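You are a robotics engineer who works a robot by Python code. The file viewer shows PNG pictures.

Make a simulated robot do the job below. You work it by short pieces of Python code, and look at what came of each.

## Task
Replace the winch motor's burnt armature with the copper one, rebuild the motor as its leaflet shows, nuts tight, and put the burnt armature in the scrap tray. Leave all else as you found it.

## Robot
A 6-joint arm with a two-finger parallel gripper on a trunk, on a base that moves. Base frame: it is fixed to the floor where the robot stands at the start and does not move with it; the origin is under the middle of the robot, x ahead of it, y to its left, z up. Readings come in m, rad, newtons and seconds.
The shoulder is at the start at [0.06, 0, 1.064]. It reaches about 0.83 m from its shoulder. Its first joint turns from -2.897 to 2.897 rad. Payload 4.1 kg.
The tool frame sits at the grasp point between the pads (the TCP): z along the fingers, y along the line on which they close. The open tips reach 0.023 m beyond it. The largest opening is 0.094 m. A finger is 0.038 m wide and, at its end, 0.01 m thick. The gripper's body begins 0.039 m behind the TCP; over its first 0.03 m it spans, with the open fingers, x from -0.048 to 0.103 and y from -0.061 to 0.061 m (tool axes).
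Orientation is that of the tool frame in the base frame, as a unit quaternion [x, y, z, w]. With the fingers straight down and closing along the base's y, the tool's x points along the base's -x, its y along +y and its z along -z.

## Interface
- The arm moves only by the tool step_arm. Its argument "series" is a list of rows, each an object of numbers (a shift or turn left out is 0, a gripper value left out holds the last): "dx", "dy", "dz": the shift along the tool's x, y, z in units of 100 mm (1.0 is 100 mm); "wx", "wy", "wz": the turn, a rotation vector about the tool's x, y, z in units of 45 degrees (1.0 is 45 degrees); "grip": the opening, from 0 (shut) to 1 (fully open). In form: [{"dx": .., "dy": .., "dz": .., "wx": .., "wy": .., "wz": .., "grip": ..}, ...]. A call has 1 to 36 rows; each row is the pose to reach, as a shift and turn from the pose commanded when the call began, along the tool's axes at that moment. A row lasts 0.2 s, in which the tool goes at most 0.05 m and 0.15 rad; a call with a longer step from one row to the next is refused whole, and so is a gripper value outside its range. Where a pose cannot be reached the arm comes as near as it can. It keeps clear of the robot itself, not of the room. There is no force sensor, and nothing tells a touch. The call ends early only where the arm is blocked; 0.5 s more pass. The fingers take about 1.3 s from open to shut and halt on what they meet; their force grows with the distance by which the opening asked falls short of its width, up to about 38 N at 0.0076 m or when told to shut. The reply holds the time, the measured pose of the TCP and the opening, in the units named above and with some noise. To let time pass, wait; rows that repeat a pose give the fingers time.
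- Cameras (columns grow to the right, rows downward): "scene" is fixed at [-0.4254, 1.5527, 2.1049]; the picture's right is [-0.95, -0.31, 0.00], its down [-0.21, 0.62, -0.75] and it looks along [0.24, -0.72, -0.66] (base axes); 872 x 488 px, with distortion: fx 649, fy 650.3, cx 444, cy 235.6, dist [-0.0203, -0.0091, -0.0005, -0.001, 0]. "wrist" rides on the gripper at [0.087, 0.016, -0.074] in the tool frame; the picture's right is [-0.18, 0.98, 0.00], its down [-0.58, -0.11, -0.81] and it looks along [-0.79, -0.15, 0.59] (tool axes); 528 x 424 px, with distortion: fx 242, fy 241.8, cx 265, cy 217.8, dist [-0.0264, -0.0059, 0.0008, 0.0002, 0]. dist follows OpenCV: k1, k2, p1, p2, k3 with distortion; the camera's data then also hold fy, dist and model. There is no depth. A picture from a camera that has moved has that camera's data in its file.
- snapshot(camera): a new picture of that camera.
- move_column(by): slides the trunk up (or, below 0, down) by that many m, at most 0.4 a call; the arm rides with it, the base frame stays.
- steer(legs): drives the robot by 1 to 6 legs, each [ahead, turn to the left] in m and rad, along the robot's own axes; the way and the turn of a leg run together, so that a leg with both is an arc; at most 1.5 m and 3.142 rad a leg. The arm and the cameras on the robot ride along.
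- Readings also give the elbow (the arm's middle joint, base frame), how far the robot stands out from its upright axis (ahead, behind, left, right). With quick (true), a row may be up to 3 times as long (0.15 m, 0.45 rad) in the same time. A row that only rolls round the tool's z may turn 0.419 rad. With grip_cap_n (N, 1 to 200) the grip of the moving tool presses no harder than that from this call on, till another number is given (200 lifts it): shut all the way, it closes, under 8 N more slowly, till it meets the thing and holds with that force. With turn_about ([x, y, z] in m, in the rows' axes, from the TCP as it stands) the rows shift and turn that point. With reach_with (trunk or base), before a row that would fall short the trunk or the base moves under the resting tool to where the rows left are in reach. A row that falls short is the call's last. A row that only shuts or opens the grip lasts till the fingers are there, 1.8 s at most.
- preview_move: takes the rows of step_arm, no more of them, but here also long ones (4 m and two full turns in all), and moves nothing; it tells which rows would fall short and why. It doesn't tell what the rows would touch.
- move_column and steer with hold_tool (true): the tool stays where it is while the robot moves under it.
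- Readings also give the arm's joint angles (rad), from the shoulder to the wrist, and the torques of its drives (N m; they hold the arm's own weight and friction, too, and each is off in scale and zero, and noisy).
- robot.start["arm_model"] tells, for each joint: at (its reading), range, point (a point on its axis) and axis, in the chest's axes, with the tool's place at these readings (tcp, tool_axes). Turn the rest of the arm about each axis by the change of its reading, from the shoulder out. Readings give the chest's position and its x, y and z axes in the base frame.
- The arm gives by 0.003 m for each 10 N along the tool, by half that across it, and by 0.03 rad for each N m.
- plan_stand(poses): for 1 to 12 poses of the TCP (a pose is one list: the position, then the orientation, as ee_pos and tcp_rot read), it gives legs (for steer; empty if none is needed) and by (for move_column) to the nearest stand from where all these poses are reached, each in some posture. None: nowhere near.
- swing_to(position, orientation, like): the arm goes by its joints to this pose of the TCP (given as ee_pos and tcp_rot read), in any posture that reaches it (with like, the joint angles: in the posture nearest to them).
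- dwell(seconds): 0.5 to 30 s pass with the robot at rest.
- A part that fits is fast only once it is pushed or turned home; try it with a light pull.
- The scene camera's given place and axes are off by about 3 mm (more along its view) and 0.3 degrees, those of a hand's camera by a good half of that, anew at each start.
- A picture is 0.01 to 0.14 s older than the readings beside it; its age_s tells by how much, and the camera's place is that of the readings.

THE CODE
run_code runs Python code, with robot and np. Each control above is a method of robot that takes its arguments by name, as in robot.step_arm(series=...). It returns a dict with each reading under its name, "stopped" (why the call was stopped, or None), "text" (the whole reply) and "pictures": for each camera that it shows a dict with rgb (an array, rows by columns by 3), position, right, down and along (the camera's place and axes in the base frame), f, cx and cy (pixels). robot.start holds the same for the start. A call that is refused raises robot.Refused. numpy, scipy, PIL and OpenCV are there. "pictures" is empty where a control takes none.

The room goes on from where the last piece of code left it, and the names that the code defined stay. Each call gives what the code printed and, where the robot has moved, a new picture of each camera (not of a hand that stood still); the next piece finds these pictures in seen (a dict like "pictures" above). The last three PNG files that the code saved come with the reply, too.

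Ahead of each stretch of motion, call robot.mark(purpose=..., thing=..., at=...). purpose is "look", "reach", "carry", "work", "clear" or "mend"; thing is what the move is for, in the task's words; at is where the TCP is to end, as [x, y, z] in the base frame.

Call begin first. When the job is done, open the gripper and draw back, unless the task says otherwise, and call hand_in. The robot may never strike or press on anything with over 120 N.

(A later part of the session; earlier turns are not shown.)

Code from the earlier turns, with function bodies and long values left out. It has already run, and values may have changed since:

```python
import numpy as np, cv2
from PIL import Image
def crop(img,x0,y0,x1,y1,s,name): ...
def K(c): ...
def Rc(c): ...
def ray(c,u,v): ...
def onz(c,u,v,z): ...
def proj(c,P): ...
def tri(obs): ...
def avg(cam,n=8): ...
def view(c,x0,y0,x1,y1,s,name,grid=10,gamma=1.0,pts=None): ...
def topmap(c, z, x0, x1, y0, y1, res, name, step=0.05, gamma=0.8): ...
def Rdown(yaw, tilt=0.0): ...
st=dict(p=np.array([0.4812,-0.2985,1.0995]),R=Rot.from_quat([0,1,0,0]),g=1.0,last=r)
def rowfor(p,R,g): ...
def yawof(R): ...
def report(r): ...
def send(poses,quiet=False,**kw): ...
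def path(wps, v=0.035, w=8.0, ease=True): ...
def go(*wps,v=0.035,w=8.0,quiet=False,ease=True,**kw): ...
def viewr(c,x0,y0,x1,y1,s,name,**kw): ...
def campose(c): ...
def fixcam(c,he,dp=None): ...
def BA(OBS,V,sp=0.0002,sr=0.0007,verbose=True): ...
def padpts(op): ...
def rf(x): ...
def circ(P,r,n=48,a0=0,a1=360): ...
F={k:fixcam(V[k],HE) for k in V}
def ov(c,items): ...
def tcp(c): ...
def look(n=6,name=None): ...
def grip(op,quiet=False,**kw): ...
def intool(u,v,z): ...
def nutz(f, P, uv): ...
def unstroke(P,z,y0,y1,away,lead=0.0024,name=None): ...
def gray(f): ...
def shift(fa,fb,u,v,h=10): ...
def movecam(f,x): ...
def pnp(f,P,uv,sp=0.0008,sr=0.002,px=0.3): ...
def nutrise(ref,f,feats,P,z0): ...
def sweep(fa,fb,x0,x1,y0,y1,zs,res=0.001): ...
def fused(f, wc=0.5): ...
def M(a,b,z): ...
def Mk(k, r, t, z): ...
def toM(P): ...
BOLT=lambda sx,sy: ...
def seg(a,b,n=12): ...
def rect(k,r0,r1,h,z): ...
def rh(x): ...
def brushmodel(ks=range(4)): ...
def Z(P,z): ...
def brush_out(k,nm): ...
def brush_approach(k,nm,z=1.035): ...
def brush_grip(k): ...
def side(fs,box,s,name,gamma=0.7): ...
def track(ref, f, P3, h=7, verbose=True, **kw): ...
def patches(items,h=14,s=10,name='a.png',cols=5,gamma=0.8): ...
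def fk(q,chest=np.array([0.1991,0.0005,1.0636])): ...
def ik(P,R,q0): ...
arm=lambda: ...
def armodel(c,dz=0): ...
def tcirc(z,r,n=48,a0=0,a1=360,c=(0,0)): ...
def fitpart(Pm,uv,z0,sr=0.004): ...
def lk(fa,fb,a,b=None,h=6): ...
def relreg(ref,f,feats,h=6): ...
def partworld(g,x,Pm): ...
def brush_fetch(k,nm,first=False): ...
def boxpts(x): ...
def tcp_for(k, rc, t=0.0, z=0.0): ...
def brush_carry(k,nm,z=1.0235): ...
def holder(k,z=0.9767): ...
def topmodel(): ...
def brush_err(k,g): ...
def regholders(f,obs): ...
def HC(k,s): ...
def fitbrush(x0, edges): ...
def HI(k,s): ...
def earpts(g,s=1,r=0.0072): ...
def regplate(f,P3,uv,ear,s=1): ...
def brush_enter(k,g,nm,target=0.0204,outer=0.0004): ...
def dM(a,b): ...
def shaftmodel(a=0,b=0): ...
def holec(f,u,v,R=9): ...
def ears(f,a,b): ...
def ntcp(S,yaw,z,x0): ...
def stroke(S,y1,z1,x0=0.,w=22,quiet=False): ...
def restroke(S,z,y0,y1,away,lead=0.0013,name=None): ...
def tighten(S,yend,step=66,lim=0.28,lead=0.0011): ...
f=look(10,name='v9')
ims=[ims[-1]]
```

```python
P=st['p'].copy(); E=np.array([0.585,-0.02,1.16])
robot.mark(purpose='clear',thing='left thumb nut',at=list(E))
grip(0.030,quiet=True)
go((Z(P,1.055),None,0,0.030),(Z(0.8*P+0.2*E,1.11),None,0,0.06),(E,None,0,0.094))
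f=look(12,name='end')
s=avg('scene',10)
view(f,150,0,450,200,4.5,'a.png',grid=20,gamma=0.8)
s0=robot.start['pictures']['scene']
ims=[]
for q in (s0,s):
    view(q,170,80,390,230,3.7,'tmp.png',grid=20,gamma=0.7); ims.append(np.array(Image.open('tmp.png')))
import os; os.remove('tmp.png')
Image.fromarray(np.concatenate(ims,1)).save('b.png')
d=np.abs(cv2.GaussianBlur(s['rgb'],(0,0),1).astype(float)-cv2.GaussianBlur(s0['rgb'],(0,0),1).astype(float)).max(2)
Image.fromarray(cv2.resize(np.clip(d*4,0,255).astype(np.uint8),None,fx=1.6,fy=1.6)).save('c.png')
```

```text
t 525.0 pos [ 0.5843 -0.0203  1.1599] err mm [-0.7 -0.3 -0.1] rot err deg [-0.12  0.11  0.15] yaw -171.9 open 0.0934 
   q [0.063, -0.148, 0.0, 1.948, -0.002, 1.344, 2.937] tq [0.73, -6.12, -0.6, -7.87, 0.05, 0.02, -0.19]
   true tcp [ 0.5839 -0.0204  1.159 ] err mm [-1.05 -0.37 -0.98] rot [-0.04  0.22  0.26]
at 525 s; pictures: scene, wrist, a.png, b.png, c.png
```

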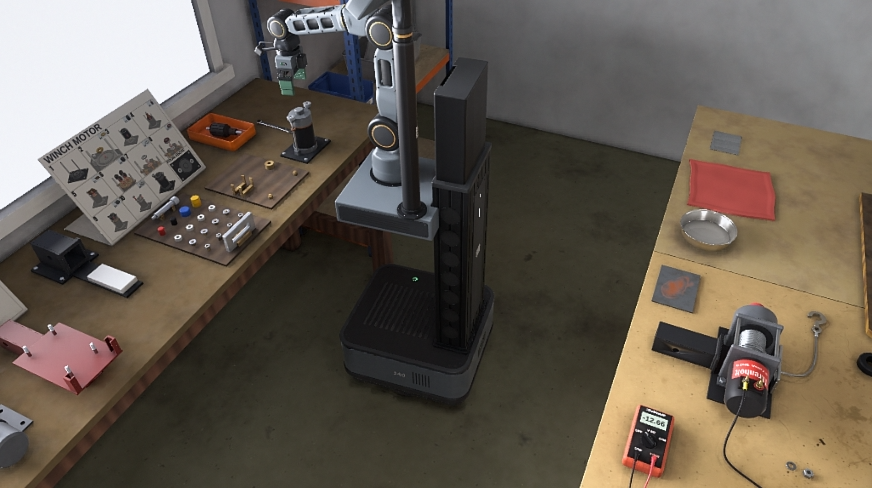

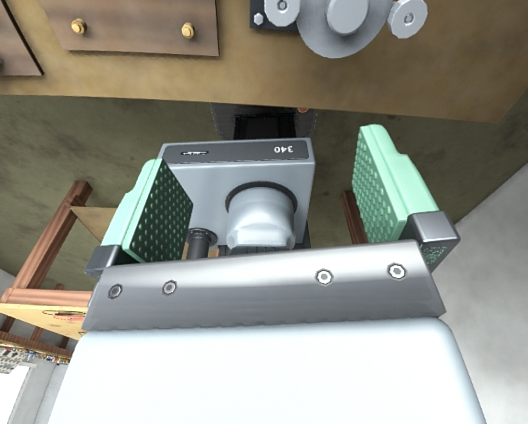

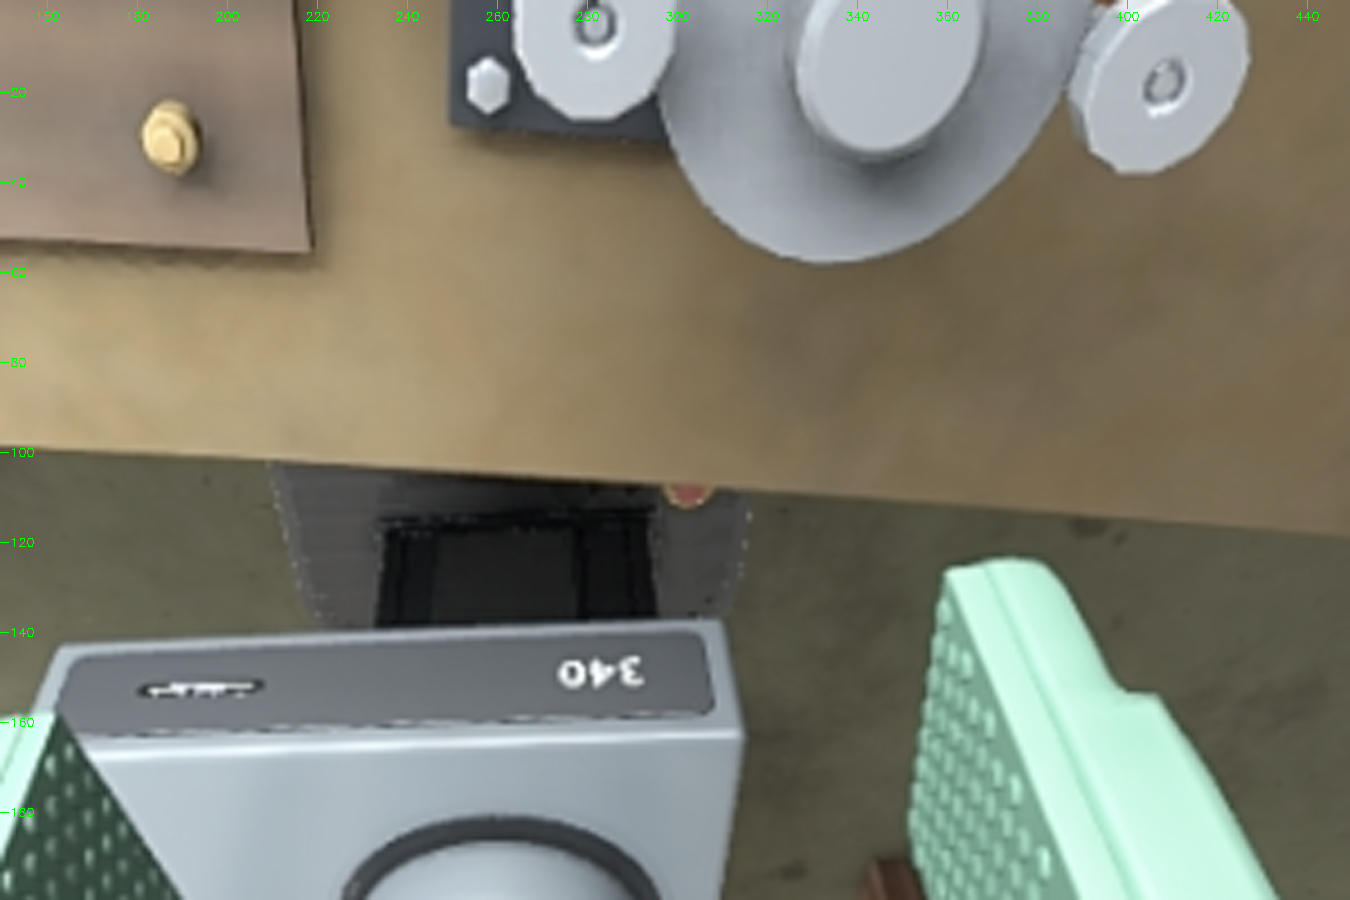

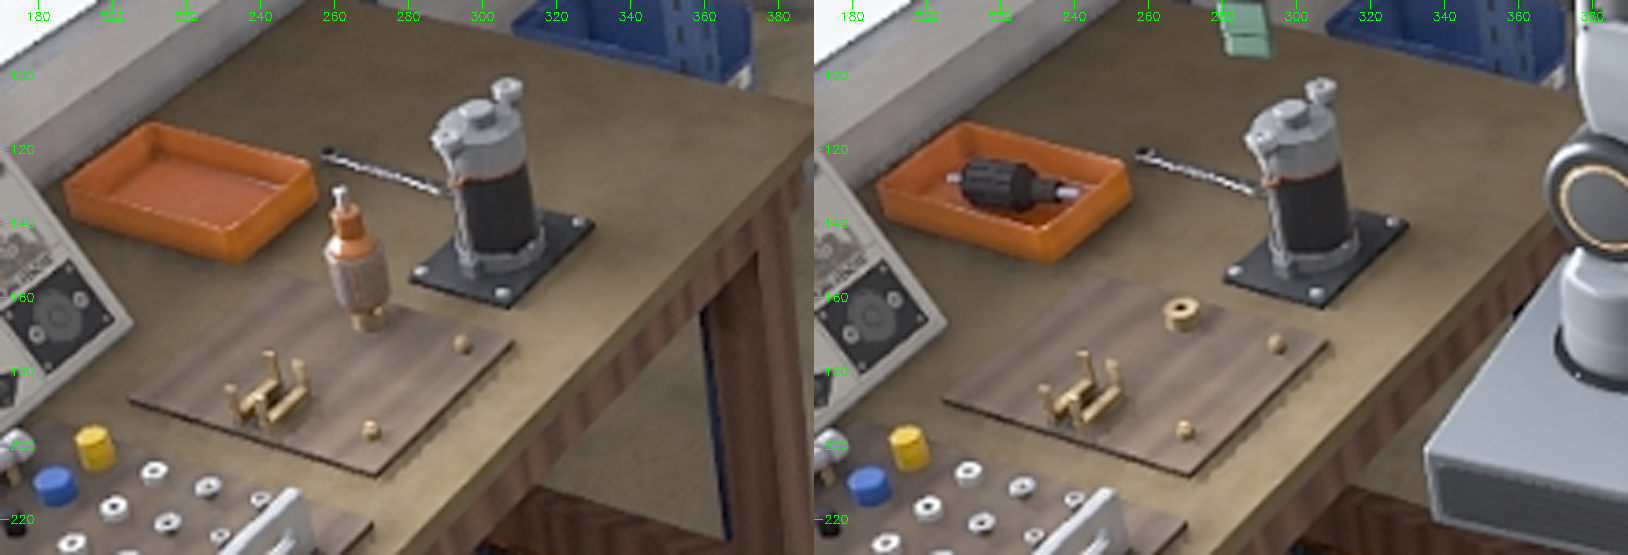

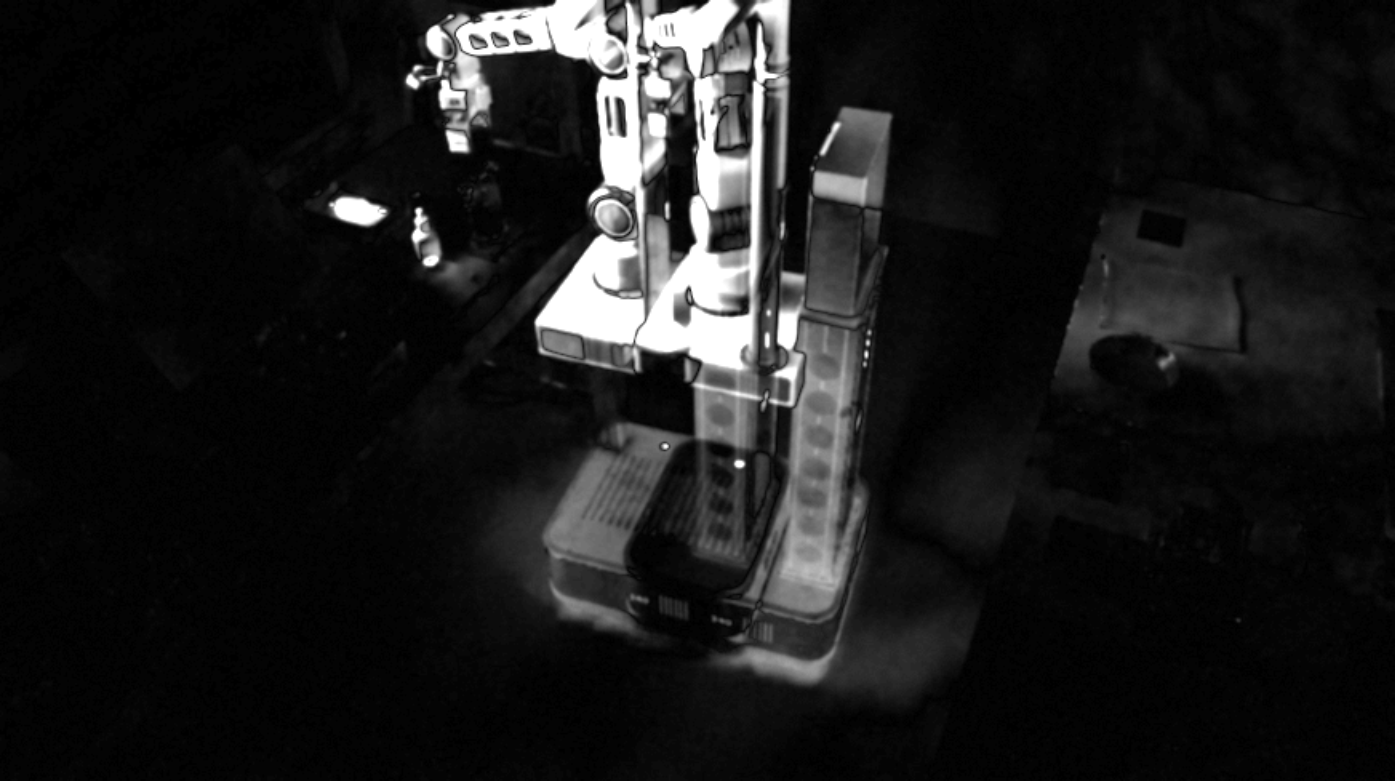

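Request:
hand_in()

```text
Handed in.
```

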